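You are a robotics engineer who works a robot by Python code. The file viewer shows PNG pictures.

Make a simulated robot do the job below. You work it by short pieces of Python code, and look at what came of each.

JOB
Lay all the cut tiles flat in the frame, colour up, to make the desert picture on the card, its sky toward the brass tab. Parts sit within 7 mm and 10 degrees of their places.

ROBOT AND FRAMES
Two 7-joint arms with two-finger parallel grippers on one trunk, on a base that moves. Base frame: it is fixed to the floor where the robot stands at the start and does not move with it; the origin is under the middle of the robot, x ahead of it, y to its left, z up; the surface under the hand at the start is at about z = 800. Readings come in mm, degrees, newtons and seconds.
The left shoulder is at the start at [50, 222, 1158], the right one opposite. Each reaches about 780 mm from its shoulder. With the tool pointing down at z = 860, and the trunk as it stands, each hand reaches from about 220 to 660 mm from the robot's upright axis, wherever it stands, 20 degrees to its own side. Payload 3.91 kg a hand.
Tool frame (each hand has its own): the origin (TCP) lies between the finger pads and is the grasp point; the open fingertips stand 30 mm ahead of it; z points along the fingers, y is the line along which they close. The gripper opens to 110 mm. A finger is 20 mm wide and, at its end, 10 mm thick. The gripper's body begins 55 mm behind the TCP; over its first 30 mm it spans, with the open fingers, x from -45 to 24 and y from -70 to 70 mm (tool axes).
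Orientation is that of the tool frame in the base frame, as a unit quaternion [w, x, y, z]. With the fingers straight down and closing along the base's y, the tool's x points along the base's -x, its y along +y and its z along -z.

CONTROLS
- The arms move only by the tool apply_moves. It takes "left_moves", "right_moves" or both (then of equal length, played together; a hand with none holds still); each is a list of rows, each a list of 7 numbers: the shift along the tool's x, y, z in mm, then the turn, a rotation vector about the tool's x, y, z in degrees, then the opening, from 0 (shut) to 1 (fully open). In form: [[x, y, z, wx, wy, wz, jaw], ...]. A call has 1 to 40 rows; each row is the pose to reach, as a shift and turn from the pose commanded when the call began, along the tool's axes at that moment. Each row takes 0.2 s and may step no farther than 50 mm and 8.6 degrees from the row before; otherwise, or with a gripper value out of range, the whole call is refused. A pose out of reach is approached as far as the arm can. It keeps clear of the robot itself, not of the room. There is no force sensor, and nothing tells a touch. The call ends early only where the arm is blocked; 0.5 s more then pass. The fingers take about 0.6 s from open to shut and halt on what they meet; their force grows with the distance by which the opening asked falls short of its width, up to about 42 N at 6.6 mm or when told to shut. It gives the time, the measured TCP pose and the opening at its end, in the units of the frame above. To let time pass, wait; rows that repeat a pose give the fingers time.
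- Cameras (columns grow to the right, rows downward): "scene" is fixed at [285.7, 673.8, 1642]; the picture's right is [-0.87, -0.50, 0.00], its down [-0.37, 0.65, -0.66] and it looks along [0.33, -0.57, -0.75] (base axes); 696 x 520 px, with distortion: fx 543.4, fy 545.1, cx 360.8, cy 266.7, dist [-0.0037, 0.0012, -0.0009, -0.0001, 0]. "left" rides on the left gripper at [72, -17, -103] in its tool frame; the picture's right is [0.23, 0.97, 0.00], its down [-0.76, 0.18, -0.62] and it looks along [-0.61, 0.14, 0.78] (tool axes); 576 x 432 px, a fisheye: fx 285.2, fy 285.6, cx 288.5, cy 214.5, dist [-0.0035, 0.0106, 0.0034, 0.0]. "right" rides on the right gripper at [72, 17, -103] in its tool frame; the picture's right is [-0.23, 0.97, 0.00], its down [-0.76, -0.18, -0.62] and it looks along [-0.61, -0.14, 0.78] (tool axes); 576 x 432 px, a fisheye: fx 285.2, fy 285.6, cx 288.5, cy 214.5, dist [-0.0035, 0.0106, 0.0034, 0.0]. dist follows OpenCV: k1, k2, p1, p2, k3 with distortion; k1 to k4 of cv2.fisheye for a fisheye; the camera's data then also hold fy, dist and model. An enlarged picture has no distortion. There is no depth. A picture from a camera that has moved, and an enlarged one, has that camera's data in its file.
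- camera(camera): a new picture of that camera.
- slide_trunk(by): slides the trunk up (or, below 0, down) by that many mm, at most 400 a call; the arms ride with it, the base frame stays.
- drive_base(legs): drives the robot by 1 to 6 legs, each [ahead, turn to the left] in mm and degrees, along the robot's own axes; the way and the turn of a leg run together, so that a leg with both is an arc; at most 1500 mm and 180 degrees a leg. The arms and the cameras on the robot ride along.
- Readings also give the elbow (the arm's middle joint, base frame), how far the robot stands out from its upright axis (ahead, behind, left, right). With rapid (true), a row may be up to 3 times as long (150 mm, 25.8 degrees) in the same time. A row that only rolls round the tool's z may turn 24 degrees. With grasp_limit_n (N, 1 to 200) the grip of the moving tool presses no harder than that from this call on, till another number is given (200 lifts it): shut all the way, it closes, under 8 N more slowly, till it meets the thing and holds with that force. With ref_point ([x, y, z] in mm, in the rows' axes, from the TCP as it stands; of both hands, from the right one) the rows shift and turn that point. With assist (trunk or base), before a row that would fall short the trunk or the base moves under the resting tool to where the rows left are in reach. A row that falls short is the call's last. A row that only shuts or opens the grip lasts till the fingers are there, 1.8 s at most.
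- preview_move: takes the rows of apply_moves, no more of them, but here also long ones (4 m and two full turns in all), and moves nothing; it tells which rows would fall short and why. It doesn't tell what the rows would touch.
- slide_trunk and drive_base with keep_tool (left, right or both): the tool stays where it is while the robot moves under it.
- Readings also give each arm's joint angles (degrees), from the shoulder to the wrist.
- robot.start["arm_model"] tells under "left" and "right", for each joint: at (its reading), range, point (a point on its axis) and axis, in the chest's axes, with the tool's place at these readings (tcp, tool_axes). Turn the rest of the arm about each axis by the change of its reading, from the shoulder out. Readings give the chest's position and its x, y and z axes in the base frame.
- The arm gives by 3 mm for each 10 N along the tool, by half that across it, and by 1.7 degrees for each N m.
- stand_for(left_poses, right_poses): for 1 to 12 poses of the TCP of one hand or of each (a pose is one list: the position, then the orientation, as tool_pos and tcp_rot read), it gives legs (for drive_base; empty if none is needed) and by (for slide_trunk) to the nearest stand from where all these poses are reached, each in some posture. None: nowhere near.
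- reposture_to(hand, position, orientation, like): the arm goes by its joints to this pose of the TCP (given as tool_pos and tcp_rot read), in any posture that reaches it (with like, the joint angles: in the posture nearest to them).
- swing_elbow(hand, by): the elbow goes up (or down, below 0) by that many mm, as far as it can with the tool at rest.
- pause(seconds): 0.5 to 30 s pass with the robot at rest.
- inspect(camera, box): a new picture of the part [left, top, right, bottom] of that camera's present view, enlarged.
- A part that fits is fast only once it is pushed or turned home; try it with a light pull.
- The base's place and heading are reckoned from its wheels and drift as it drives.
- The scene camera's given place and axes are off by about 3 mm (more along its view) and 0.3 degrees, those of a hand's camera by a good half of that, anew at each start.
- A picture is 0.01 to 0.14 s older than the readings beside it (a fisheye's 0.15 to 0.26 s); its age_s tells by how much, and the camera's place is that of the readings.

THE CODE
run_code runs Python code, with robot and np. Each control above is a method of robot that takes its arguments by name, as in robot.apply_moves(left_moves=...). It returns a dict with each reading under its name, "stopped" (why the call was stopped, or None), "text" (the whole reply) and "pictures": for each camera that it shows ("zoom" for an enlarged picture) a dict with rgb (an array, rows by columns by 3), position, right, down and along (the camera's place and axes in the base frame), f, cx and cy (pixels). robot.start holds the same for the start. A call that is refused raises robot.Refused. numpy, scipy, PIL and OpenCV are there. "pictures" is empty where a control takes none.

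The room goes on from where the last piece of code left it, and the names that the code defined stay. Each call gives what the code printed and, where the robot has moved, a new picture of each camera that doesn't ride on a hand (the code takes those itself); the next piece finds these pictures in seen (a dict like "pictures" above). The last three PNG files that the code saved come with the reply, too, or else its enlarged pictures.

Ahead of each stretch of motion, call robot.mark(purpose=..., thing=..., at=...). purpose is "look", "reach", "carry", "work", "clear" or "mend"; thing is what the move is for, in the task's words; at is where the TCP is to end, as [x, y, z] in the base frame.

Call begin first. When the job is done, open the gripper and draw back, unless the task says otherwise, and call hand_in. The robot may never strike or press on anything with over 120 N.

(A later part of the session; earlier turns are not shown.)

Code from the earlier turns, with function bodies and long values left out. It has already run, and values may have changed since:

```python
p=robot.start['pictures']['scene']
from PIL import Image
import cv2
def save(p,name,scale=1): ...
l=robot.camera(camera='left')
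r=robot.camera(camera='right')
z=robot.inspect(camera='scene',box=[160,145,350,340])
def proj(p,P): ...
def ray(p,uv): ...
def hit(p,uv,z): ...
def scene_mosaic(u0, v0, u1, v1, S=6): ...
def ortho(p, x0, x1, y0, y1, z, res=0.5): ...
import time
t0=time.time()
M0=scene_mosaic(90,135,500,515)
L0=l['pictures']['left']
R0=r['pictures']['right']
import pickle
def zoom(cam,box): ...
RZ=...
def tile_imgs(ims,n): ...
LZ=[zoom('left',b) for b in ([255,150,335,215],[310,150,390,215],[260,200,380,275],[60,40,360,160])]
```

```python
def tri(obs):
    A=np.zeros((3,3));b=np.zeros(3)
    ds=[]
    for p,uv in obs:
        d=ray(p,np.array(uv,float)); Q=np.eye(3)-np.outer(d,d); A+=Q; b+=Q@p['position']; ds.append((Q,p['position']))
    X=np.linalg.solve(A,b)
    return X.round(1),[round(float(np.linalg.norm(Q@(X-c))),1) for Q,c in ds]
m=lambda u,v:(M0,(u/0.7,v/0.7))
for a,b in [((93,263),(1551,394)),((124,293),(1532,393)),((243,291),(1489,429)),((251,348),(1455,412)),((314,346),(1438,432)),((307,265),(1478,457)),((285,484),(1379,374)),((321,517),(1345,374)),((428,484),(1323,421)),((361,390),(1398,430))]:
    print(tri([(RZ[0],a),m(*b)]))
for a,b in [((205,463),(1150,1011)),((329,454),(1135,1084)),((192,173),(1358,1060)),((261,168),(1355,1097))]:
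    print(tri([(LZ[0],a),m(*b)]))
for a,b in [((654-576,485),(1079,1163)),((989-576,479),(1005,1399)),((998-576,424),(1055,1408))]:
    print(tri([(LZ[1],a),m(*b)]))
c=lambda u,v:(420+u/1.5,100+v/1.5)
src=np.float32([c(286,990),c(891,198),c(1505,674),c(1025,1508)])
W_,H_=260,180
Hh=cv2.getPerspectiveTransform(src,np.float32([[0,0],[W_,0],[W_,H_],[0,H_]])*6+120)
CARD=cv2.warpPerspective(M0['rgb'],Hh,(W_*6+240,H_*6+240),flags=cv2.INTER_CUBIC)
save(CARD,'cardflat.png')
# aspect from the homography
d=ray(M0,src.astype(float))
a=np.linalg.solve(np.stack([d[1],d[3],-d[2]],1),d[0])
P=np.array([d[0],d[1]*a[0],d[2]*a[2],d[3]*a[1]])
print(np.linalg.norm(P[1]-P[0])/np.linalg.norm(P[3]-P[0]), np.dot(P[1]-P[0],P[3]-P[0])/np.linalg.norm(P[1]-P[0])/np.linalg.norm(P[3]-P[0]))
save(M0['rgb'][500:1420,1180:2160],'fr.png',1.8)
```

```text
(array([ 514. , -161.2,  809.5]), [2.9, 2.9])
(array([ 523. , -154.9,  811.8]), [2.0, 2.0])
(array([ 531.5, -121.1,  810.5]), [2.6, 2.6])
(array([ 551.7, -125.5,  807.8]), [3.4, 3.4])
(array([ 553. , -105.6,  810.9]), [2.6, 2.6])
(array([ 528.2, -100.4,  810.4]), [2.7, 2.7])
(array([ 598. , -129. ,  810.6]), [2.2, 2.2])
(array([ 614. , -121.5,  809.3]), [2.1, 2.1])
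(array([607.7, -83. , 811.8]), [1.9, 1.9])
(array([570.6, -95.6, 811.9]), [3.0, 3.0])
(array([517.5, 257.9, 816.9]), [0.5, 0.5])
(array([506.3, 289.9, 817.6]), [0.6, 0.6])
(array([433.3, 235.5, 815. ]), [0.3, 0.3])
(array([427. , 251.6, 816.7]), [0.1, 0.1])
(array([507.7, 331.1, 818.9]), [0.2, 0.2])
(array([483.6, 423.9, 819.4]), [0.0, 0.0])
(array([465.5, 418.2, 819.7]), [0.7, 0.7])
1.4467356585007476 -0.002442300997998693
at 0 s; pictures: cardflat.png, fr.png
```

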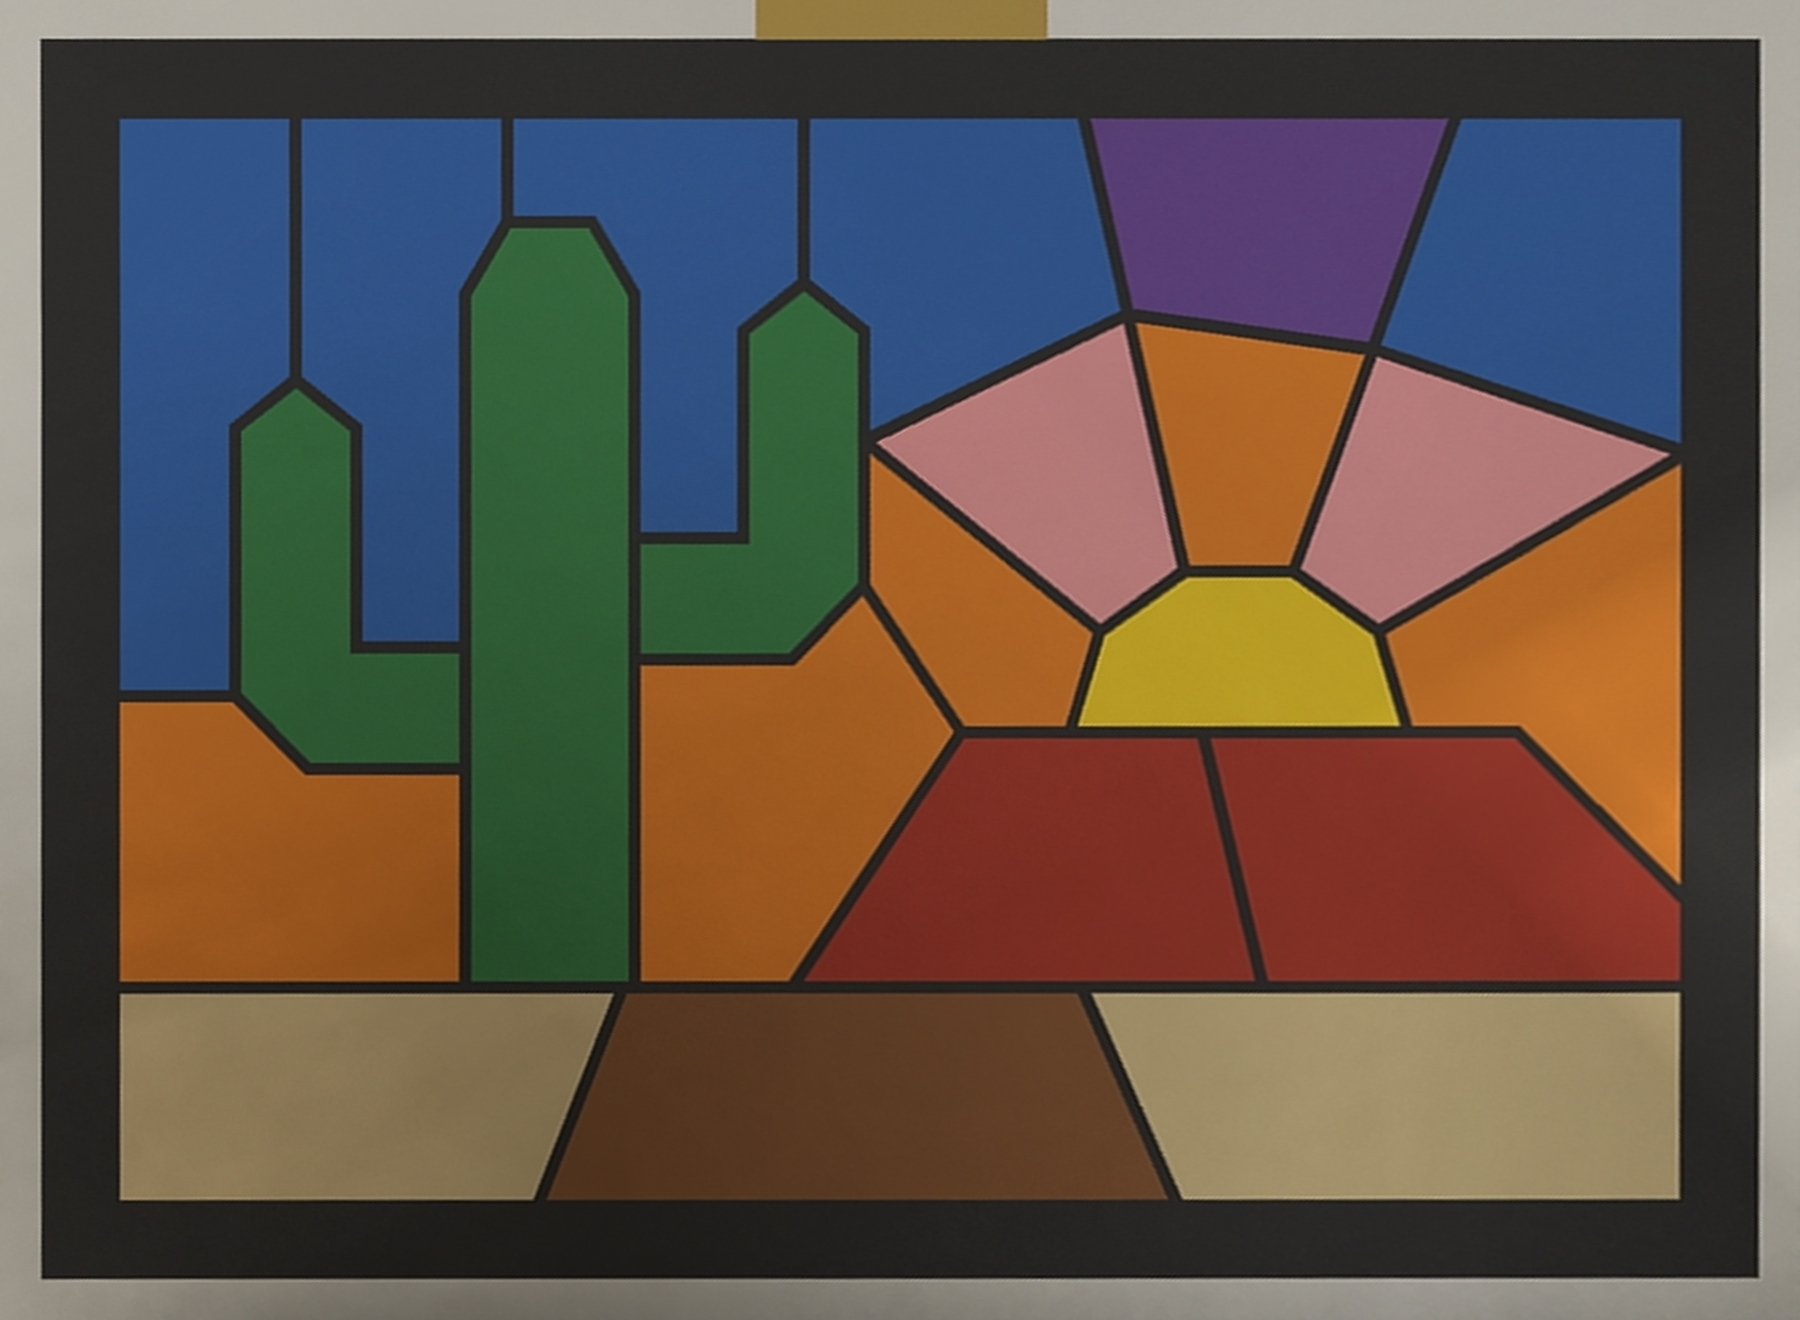

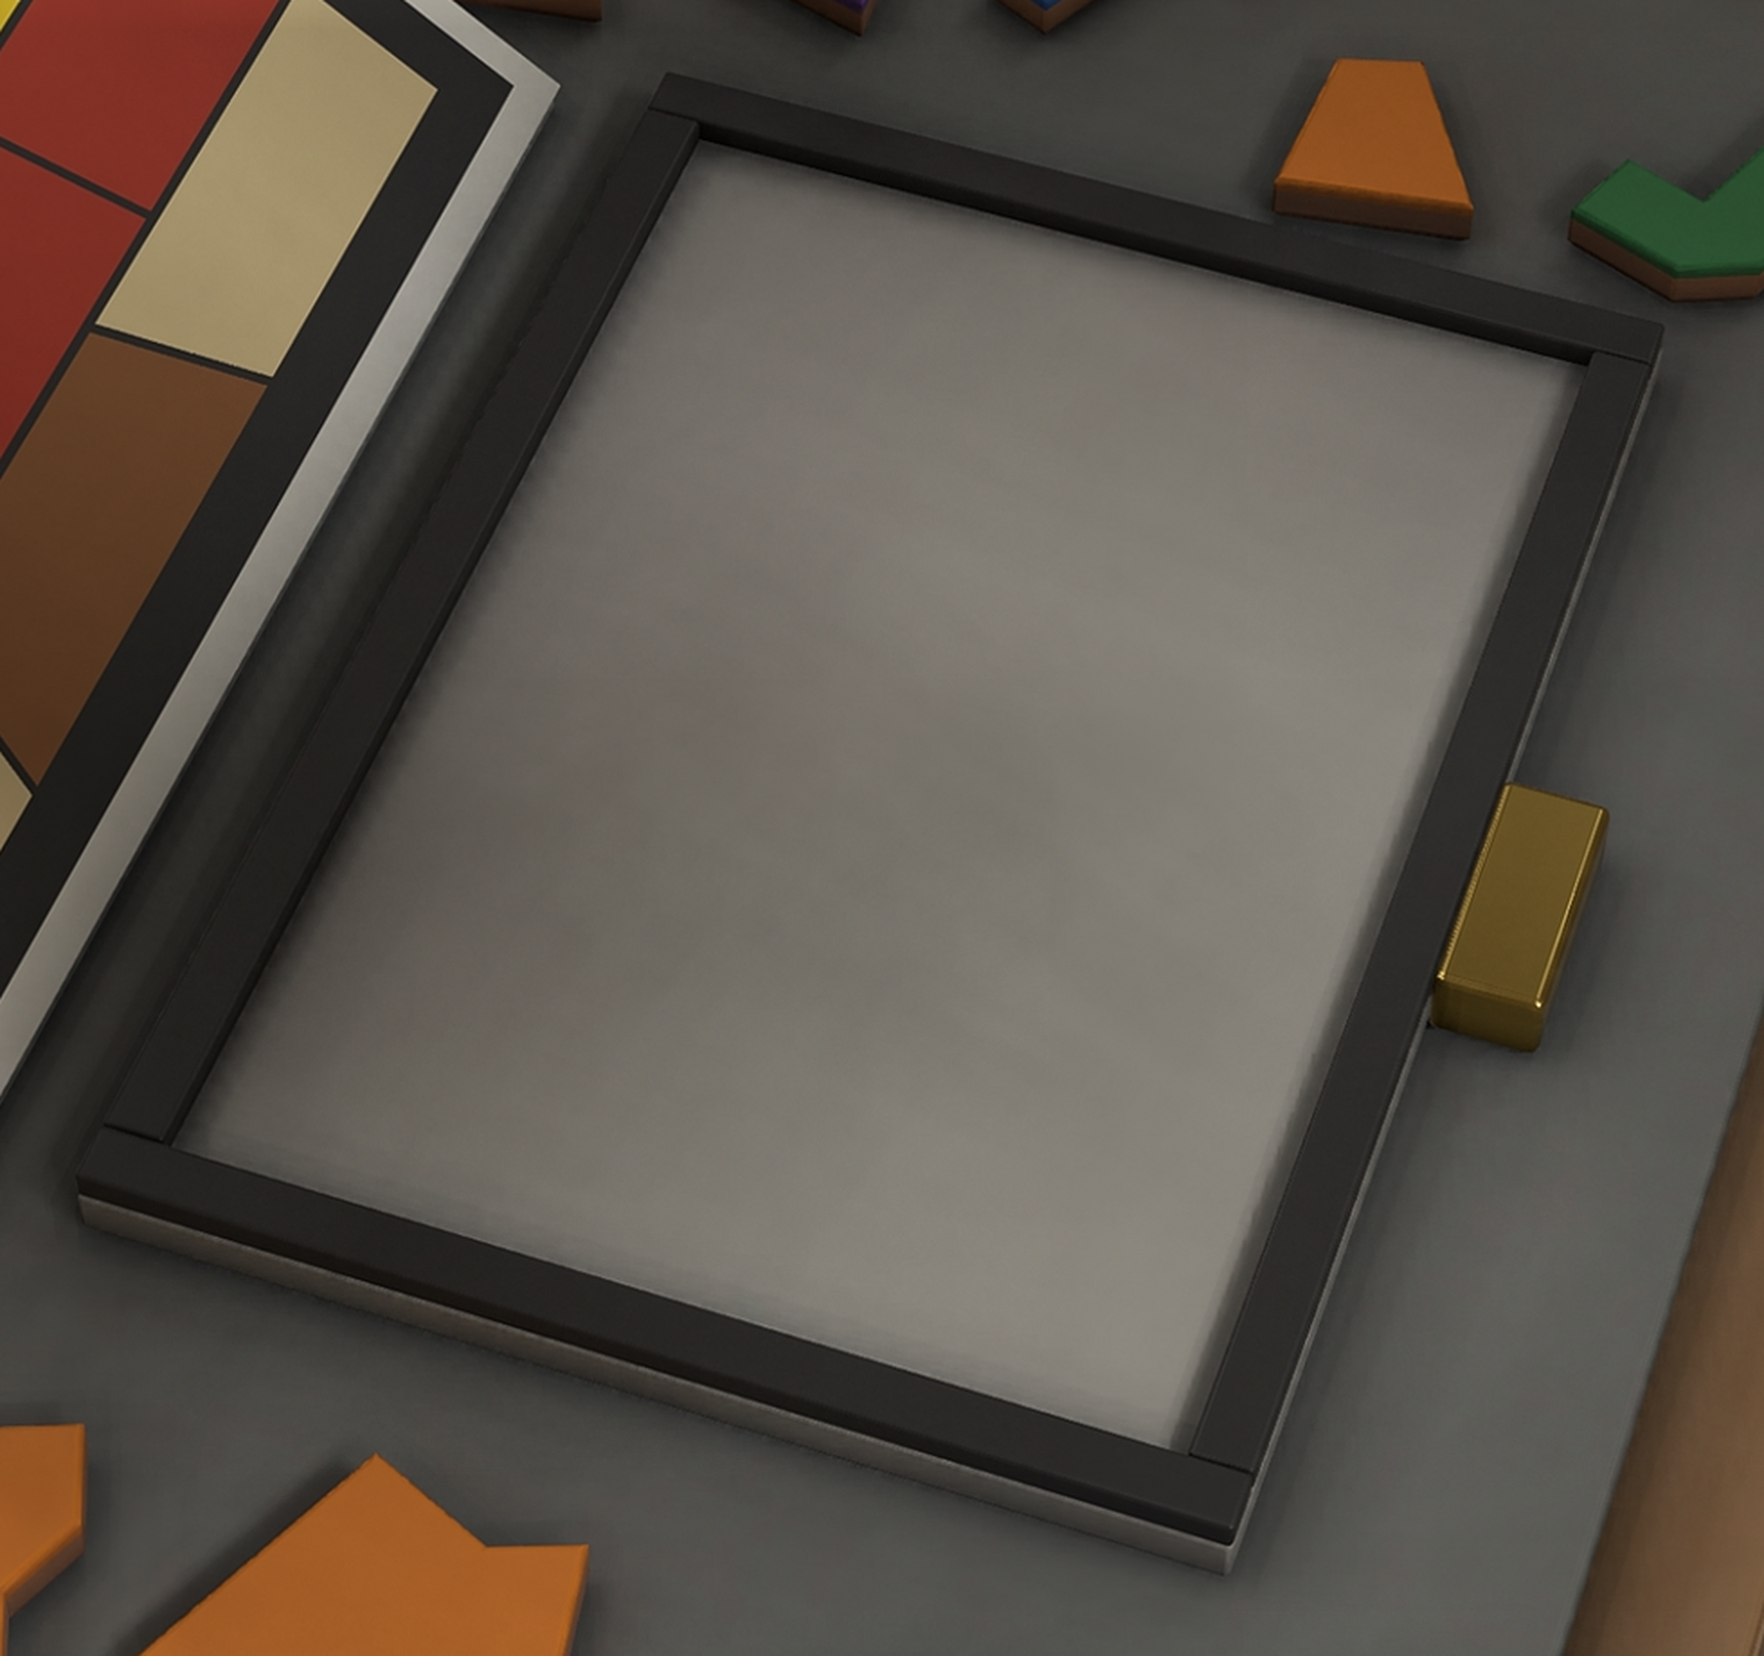

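```python
o=ortho(M0,300,1100,-450,550,812,0.6)
o=o.copy()
for x in range(300,1101,100):
    v=int((1100-x)/0.6); cv2.line(o,(0,v),(o.shape[1],v),(255,255,255),1); cv2.putText(o,str(x),(5,v-3),0,0.6,(0,255,255),2)
for y in range(-400,551,100):
    u=int((550-y)/0.6); cv2.line(o,(u,0),(u,o.shape[0]),(255,255,255),1); cv2.putText(o,str(y),(u+3,20),0,0.6,(0,255,255),2)
save(o,'o1.png')
ZB=zoom('scene',[440,270,696,520]); ZB2=zoom('left',[150,0,450,160]); ZB3=zoom('right',[300,0,576,100]);ZB4=zoom('scene',[0,330,300,520])
save(tile_imgs([ZB['rgb'],ZB2['rgb'],ZB3['rgb'],ZB4['rgb']],2),'b.png',1.3)
save(robot.start['pictures']['scene'],'s.png',2.5)
for x in (600,650,700,750,800,900):
    print(x,robot.stand_for(right_poses=[[x,-200,842,0,0,1,0]]))
```

```text
600 {'stopped': None, 'text': 'legs: [[150.0, 0.0]]\nby: 0.0', 'legs': [[150.0, 0.0]], 'by': 0.0, 'pictures': {}}
650 {'stopped': None, 'text': 'legs: [[150.0, 0.0]]\nby: 0.0', 'legs': [[150.0, 0.0]], 'by': 0.0, 'pictures': {}}
700 {'stopped': None, 'text': 'legs: [[225.0, 0.0]]\nby: 0.0', 'legs': [[225.0, 0.0]], 'by': 0.0, 'pictures': {}}
750 {'stopped': None, 'text': 'legs: [[225.0, 0.0], [0.0, 15.0]]\nby: 0.0', 'legs': [[225.0, 0.0], [0.0, 15.0]], 'by': 0.0, 'pictures': {}}
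800 {'stopped': None, 'text': 'legs: [[225.0, 0.0], [0.0, 15.0]]\nby: -100.0', 'legs': [[225.0, 0.0], [0.0, 15.0]], 'by': -100.0, 'pictures': {}}
900 {'stopped': None, 'text': 'legs: [[0.0, -18.4], [237.2, 0.0], [0.0, 78.4]]\nby: -100.0', 'legs': [[0.0, -18.4], [237.2, 0.0], [0.0, 78.4]], 'by': -100.0, 'pictures': {}}
at 0 s; pictures: scene, o1.png, b.png, s.png
```

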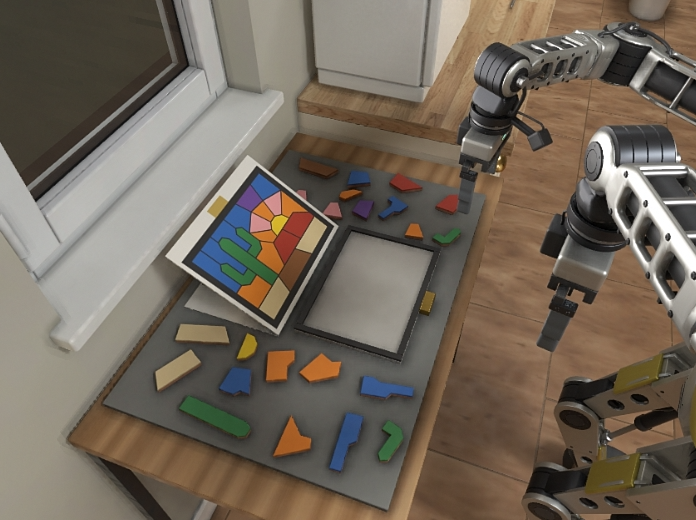

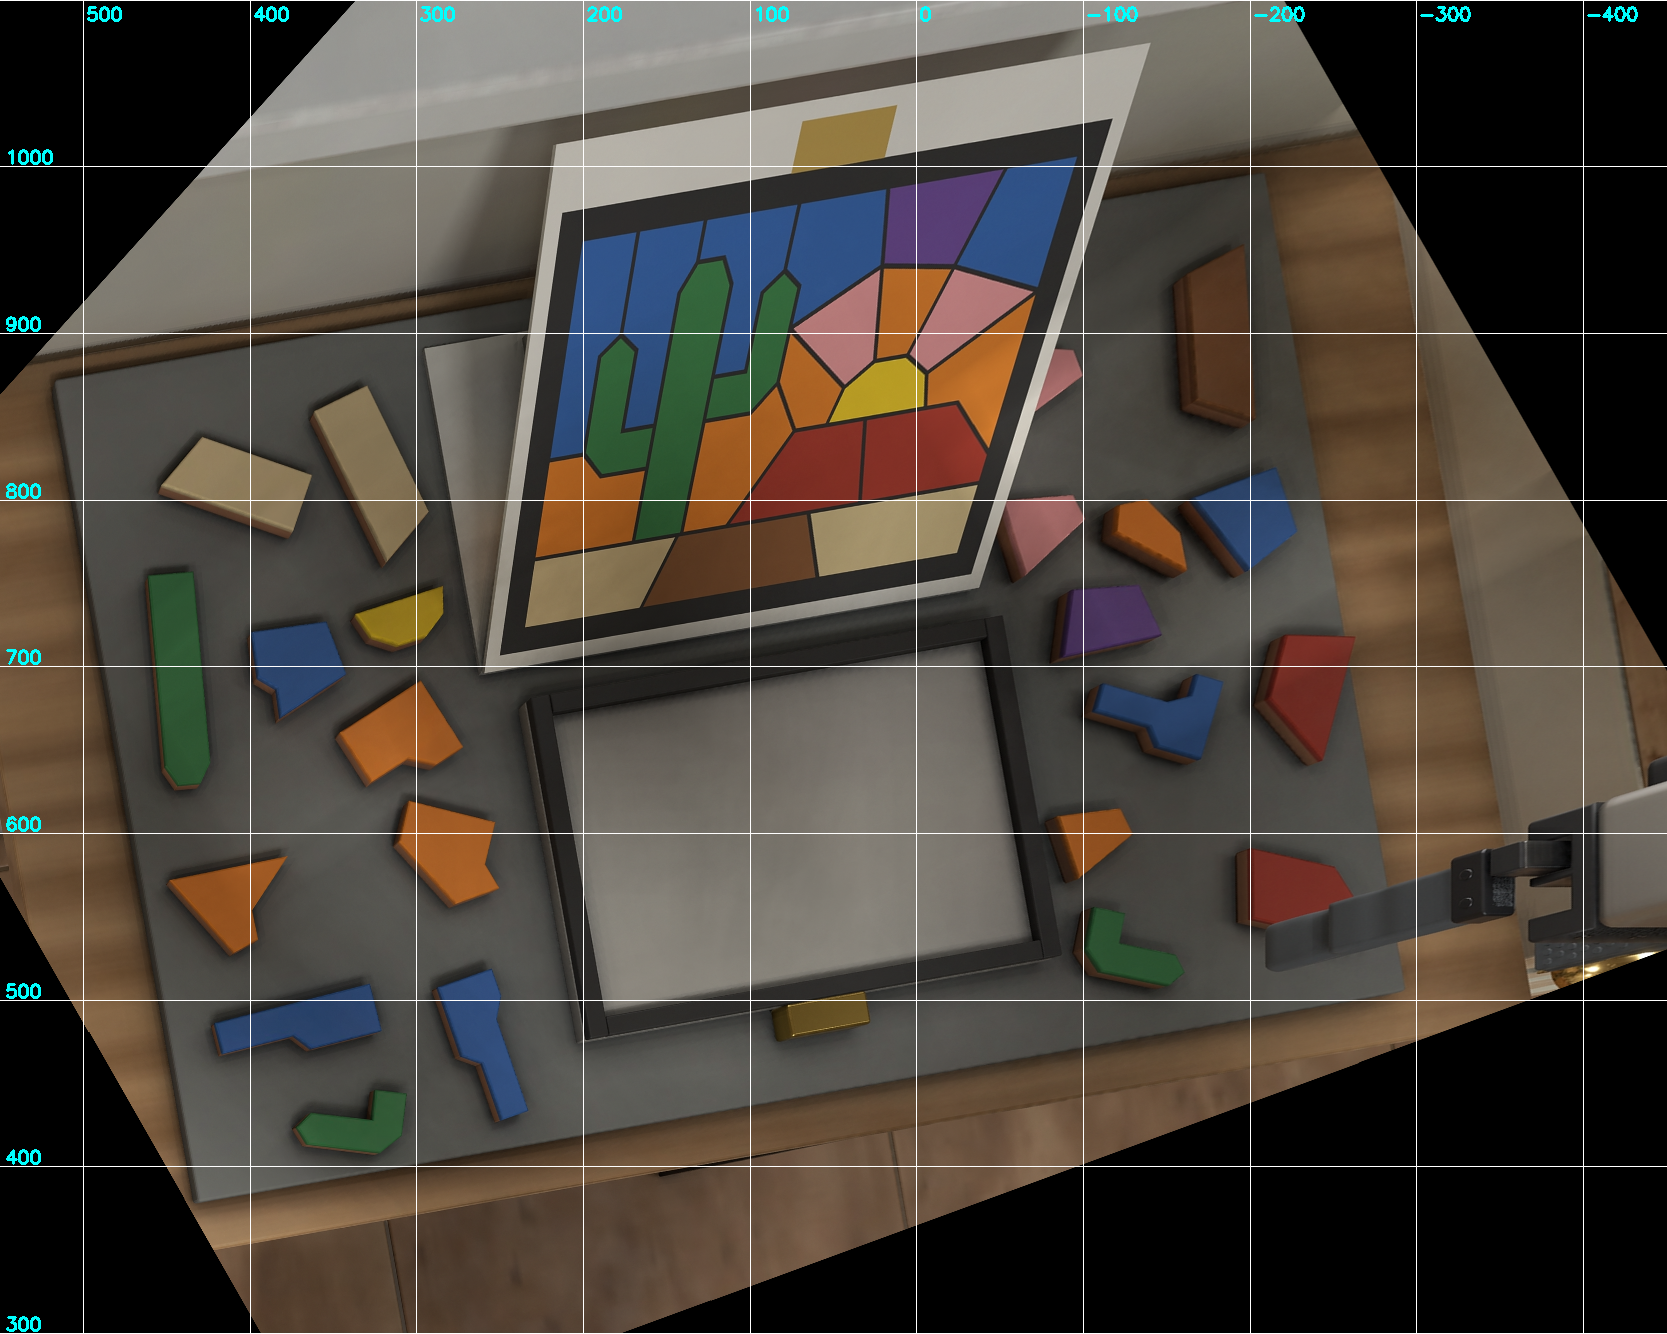

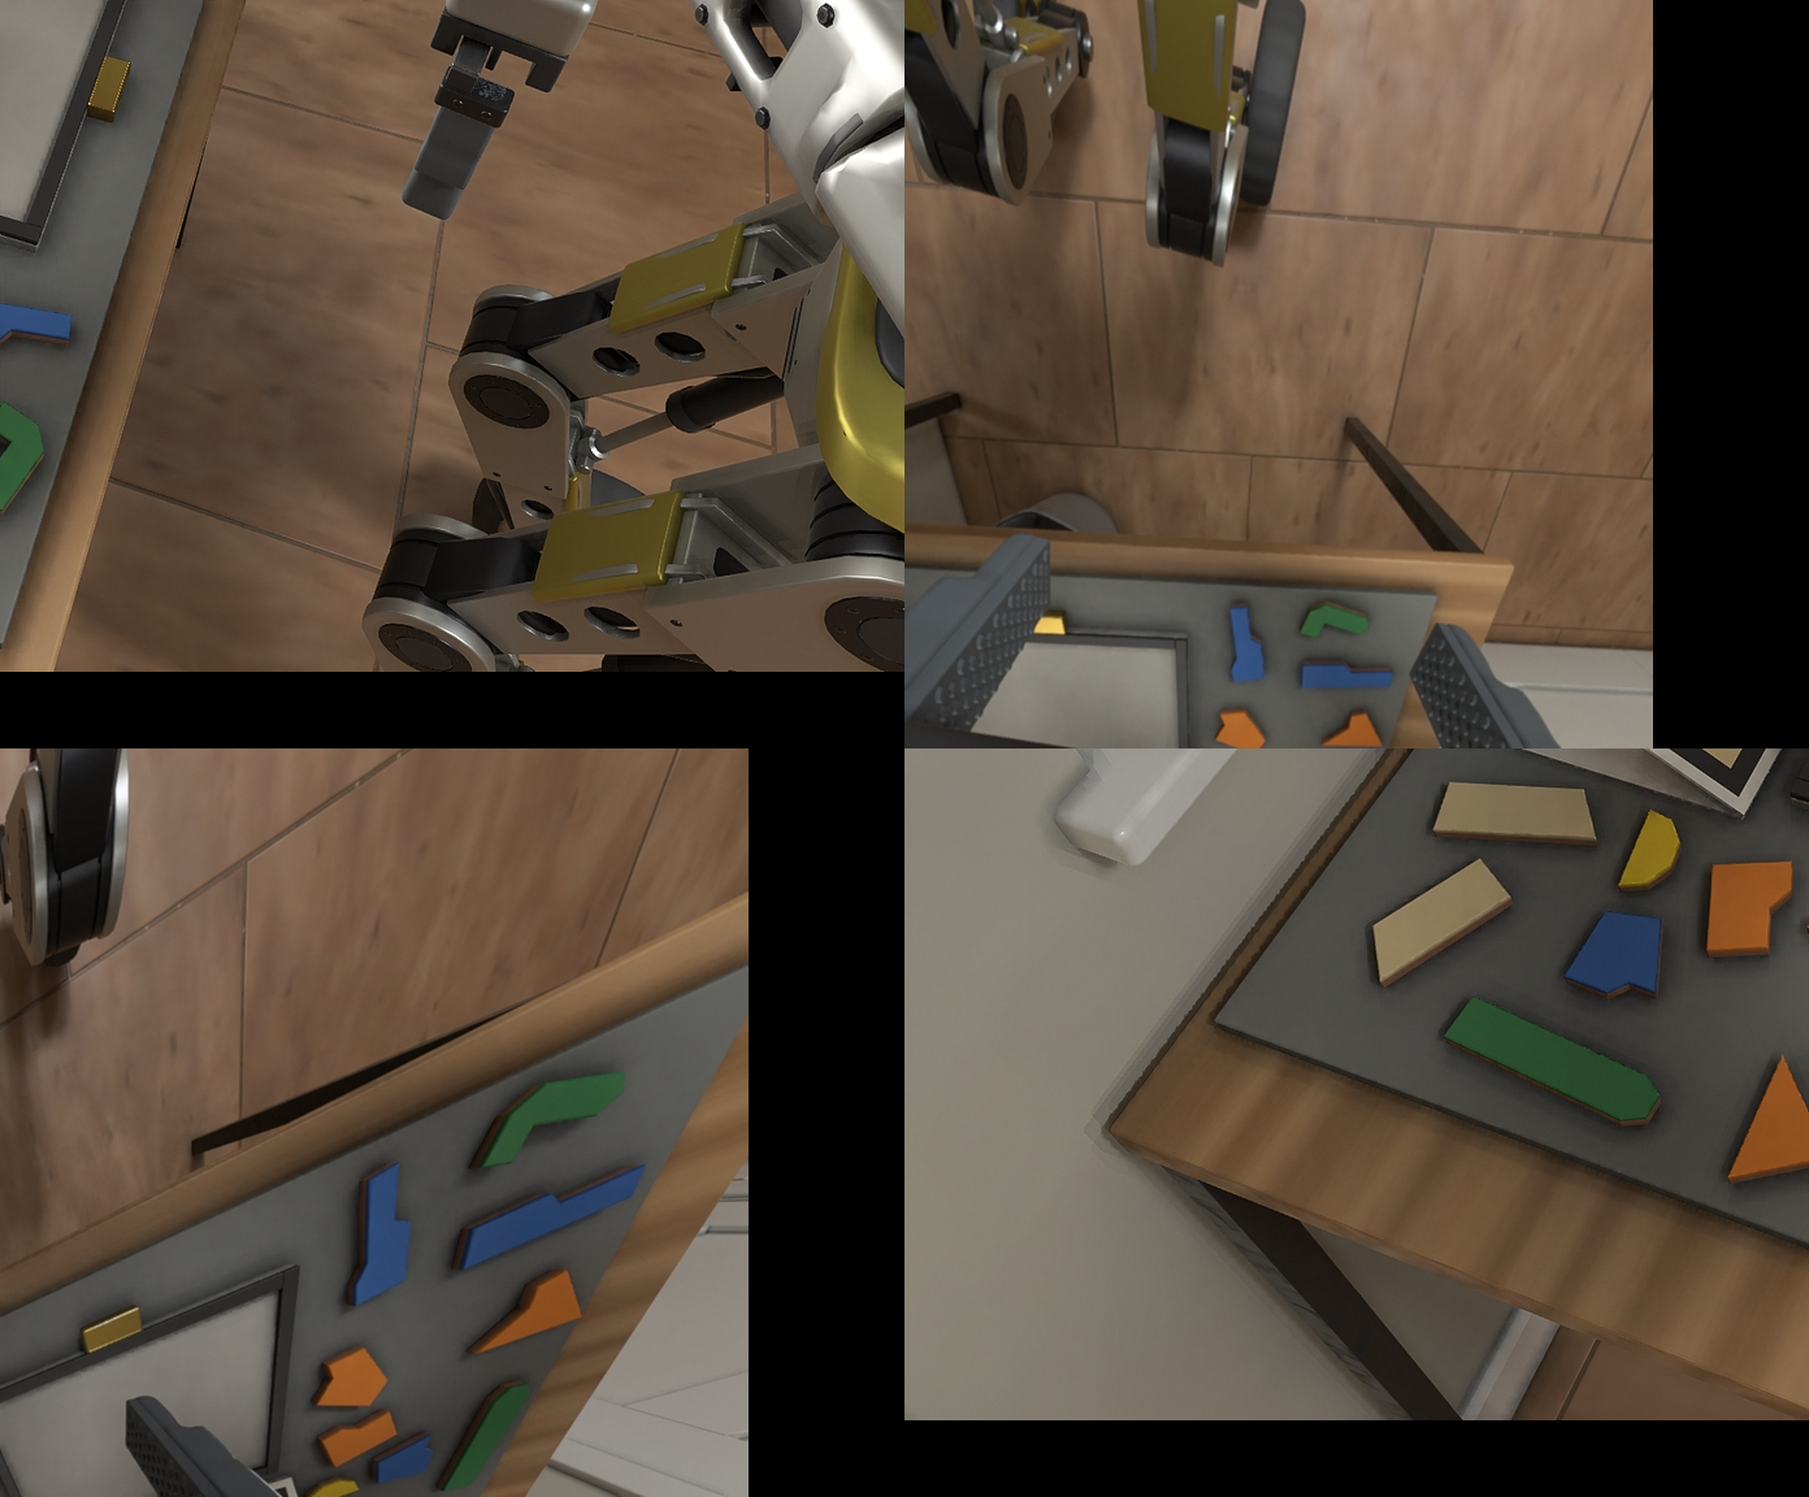

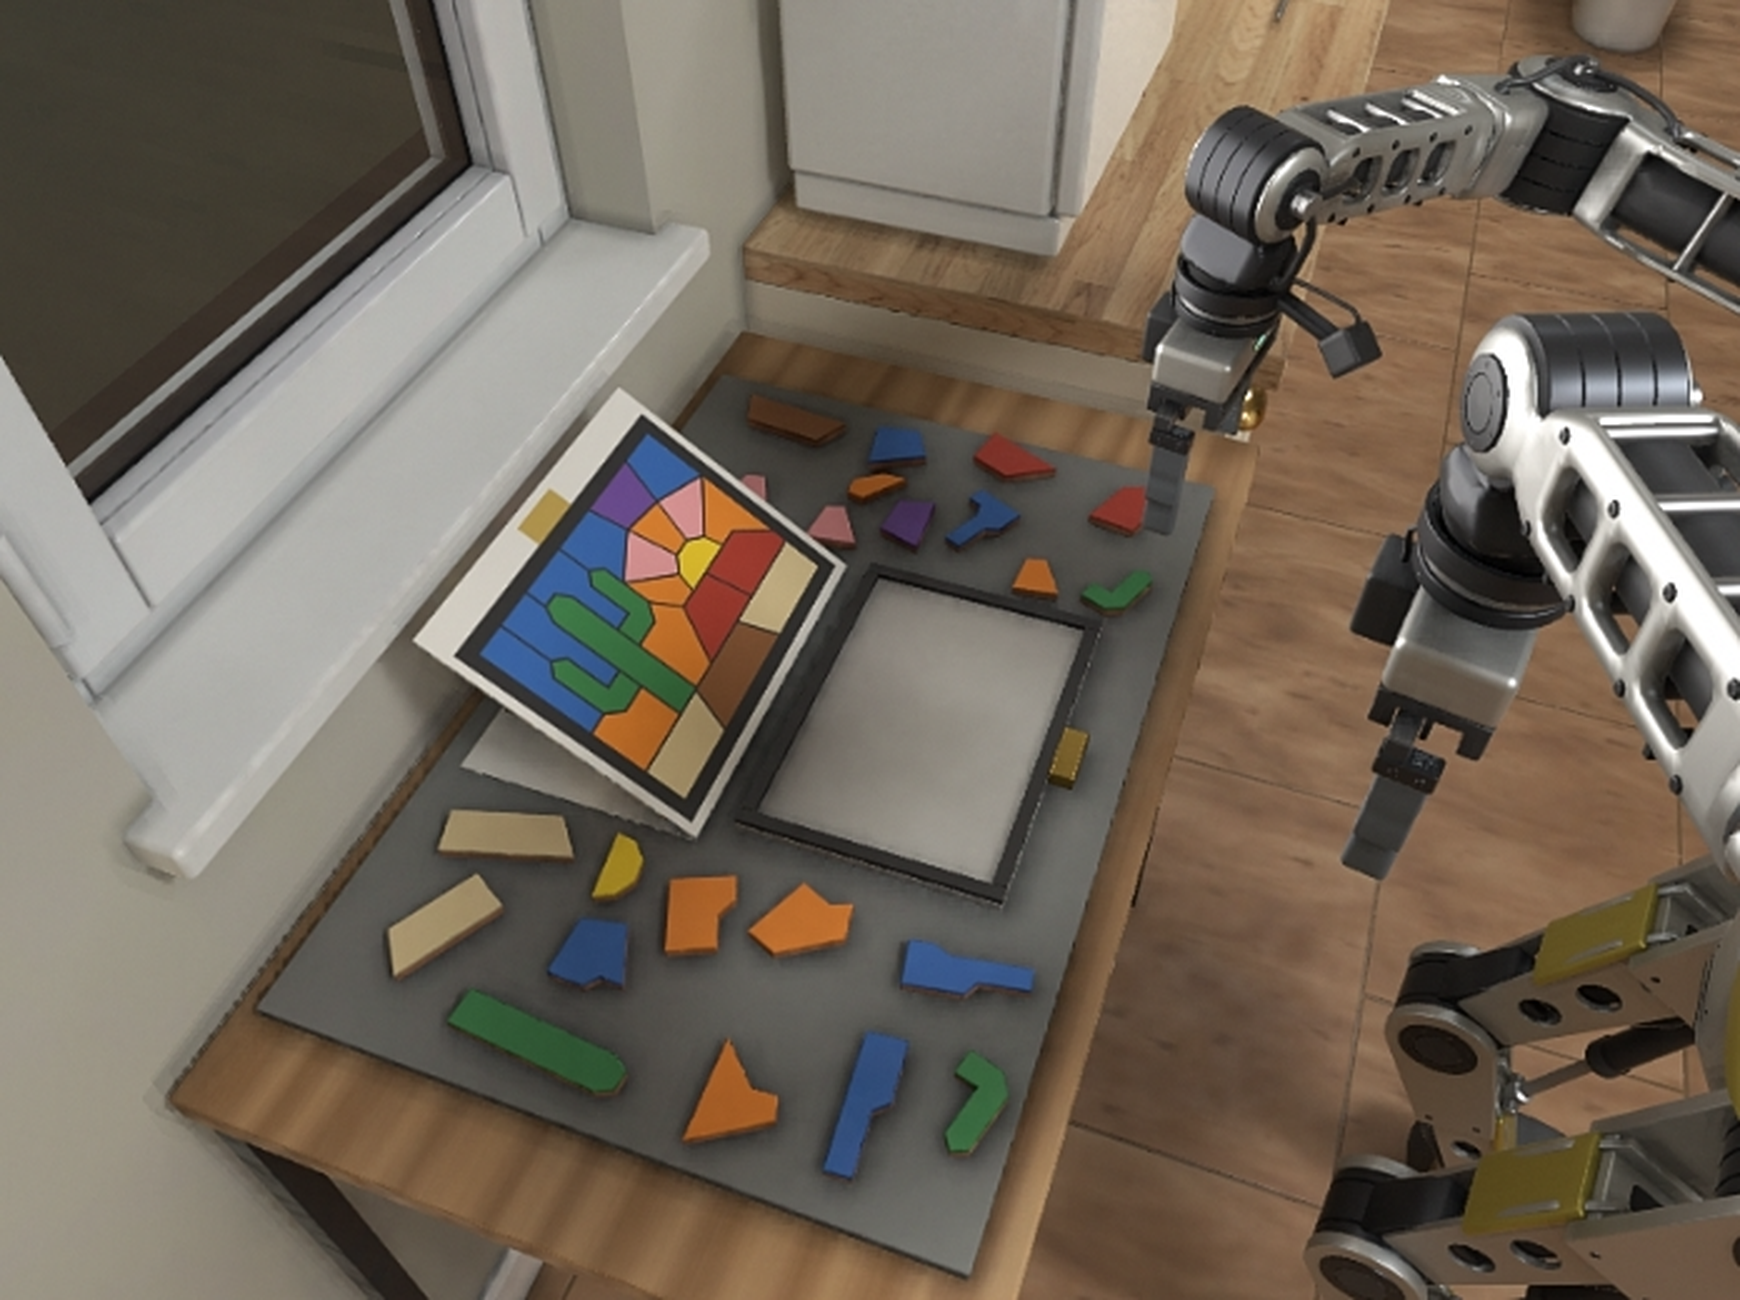

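```python
from scipy.optimize import least_squares
from scipy.ndimage import map_coordinates, gaussian_filter1d
from scipy.spatial.transform import Rotation as Rot
V=dict(tl=(0,0),t1=(30,0),t2=(65,0),t3=(114,0),t4=(160.4,0),t5=(222.1,0),tr=(260,0),
s0=(158.4,102),s1=(163.1,85.4),s2=(177.1,75.5),s3=(195.3,75.5),s4=(209.4,85.4),s5=(214,102),
r1=(124,54.2),r2=(167.9,33.3),r3=(208.2,38.9),r4=(260,56.4),
m0=(139.9,102),m1=(180.3,102),m2=(232.5,102),m3=(260,129.4),m4=(190,144),m5=(112.1,144),
g0=(0,144),g1=(84,144),g2=(70,180),g3=(160,144),g4=(176,180),g5=(260,144),bl=(0,180),br=(260,180),
k0=(58,144),k1=(58,30),k2=(65,18),k3=(79.5,18),k4=(86,30),k5=(86,144),
a0=(30,44),a1=(20,52),a2=(20,96),a3=(32,108),a4=(58,108),a5=(58,88),a6=(40,88),a7=(40,52),l0=(0,96),
b0=(114,28),b1=(104,36),b2=(104,70),b3=(86,70),b4=(86,90),b5=(112,90),b6=(124,78),b7=(124,36))
CELL=dict(blue1='tl t1 a0 a1 a2 l0',blue2='t1 t2 k2 k1 a5 a6 a7 a0',blue3='t2 t3 b0 b1 b2 b3 k4 k3 k2',blue4='t3 t4 r2 r1 b7 b0',
purple='t4 t5 r3 r2',blue5='t5 tr r4 r3',pinkL='r1 r2 s2 s1',orangeT='r2 r3 s3 s2',pinkR='r3 r4 s4 s3',
orangeL='r1 s1 s0 m0 b6',orangeR='s4 r4 m3 m2 s5',sun='s0 s1 s2 s3 s4 s5',redL='m0 m1 m4 m5',redR='m1 m2 m3 g5 m4',
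orangeC='b4 b5 b6 m0 m5 k5',orangeB='l0 a2 a3 a4 k0 g0',trunk='k0 k1 k2 k3 k4 k5',armL='a0 a7 a6 a5 a4 a3 a2 a1',armR='b0 b7 b6 b5 b4 b3 b2 b1',
tanL='g0 g1 g2 bl',brown='g1 g3 g4 g2',tanR='g3 g5 br g4')
CELL={k:v.split() for k,v in CELL.items()}
def samp(img,uv):
    uv=np.asarray(uv,np.float32); sh=uv.shape[:-1]
    u=uv.reshape(-1,uv.shape[-2],2)
    return cv2.remap(img.astype(np.float32) if img.dtype!=np.float32 else img,u[...,0].copy(),u[...,1].copy(),cv2.INTER_LINEAR,borderValue=(np.nan,)*3).reshape(sh+(3,))
# colour-edge points of each cell on the flat card
CF=CARD.astype(np.float32)
toPx=lambda P:np.stack([114+P[...,0]*6.046,113+P[...,1]*6.067],-1)
toMM=lambda U:np.stack([(U[...,0]-114)/6.046,(U[...,1]-113)/6.067],-1)
obs=[]
for n,vs in CELL.items():
    P=np.array([V[v] for v in vs],float)
    for i in range(len(P)):
        a,b=P[i],P[(i+1)%len(P)]; L=np.linalg.norm(b-a); d=(b-a)/L; nin=np.array([-d[1],d[0]])
        if L<7: continue
        for s in np.arange(3.5,L-3.4,1.5):
            t=np.arange(0,2.6,0.05); c=samp(CF,toPx(a+d*s+t[:,None]*nin)[None])[0]
            w=c[-8:].mean(0)-c[0]
            if np.linalg.norm(w)<25: continue
            f=(c-c[0])@w/(w@w); j=np.argmax(f>0.5)
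            tt=t[j-1]+0.05*(0.5-f[j-1])/(f[j]-f[j-1])
            obs.append((vs[i],vs[(i+1)%len(P)],a+d*s+tt*nin))
names=list(V); idx={n:i for i,n in enumerate(names)}
ia=np.array([idx[o[0]] for o in obs]); ib=np.array([idx[o[1]] for o in obs]); Q=np.array([o[2] for o in obs])
V0=np.array([V[n] for n in names],float)
isint=np.abs(V0-np.round(V0))<1e-6
def res(x):
    Vv=V0+x[9:].reshape(-1,2)
    H=np.eye(3)+np.append(x[:8],0).reshape(3,3)*np.array([[.01,.01,1],[.01,.01,1],[1e-5,1e-5,0]])
    q=np.c_[Q,np.ones(len(Q))]@H.T; q=q[:,:2]/q[:,2:]
    d=Vv[ib]-Vv[ia]; d/=np.linalg.norm(d,axis=1)[:,None]
    r=(q-Vv[ia])[:,1]*d[:,0]-(q-Vv[ia])[:,0]*d[:,1]-x[8]
    return np.r_[r,(x[9:].reshape(-1,2)*np.where(isint,0.15,0.03)).ravel(), 3*x[9:].reshape(-1,2)[[idx[k] for k in('tl','tr','bl','br')]].ravel()]
s=least_squares(res,np.zeros(9+V0.size),loss='soft_l1',f_scale=0.15)
print(s.x[:9].round(2),np.std(s.fun[:len(Q)]))
VV=V0+s.x[9:].reshape(-1,2)
print({n:tuple(VV[i].round(2).tolist()) for i,n in enumerate(names)})
save(tile_imgs([cv2.resize(LZ[0]['rgb'][130:330,160:360],(800,800),interpolation=cv2.INTER_CUBIC),cv2.resize(RZ[0]['rgb'][180:380,160:360],(800,800),interpolation=cv2.INTER_CUBIC),cv2.resize(M0['rgb'][540:740,2030:2230],(800,800),interpolation=cv2.INTER_CUBIC),cv2.resize(M0['rgb'][1290:1490,1040:1240],(800,800),interpolation=cv2.INTER_CUBIC)],2),'e.png')
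```

```text
[-0.15 -0.01  0.12  0.   -0.25  0.13 -0.3  -0.54  1.02] 0.03184467688461211
{'tl': (-0.0, -0.0), 't1': (30.0, -0.01), 't2': (65.03, -0.02), 't3': (113.98, -0.01), 't4': (160.14, -0.03), 't5': (221.97, 0.0), 'tr': (260.0, 0.01), 's0': (157.96, 102.03), 's1': (163.04, 85.39), 's2': (176.98, 75.45), 's3': (195.07, 75.54), 's4': (209.09, 85.38), 's5': (214.0, 102.02), 'r1': (123.96, 53.97), 'r2': (167.61, 33.21), 'r3': (208.16, 38.94), 'r4': (260.1, 55.96), 'm0': (140.04, 101.96), 'm1': (179.99, 101.97), 'm2': (232.02, 101.93), 'm3': (260.13, 129.87), 'm4': (190.02, 144.01), 'm5': (112.12, 143.99), 'g0': (-0.04, 143.98), 'g1': (84.15, 143.93), 'g2': (70.03, 180.0), 'g3': (160.03, 143.95), 'g4': (176.04, 180.02), 'g5': (260.06, 143.94), 'bl': (-0.0, 180.0), 'br': (260.0, 179.99), 'k0': (58.08, 144.01), 'k1': (58.03, 29.92), 'k2': (64.99, 17.99), 'k3': (79.03, 17.99), 'k4': (86.03, 29.96), 'k5': (86.11, 143.99), 'a0': (30.06, 43.97), 'a1': (20.07, 51.9), 'a2': (20.08, 95.96), 'a3': (32.05, 107.97), 'a4': (58.13, 107.99), 'a5': (58.1, 87.97), 'a6': (40.08, 87.97), 'a7': (40.06, 51.85), 'l0': (0.02, 96.01), 'b0': (113.99, 28.02), 'b1': (104.0, 35.93), 'b2': (104.02, 69.99), 'b3': (86.01, 69.99), 'b4': (86.03, 89.98), 'b5': (112.02, 89.98), 'b6': (124.01, 77.86), 'b7': (124.01, 35.87)}
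at 0 s; pictures: e.png
```

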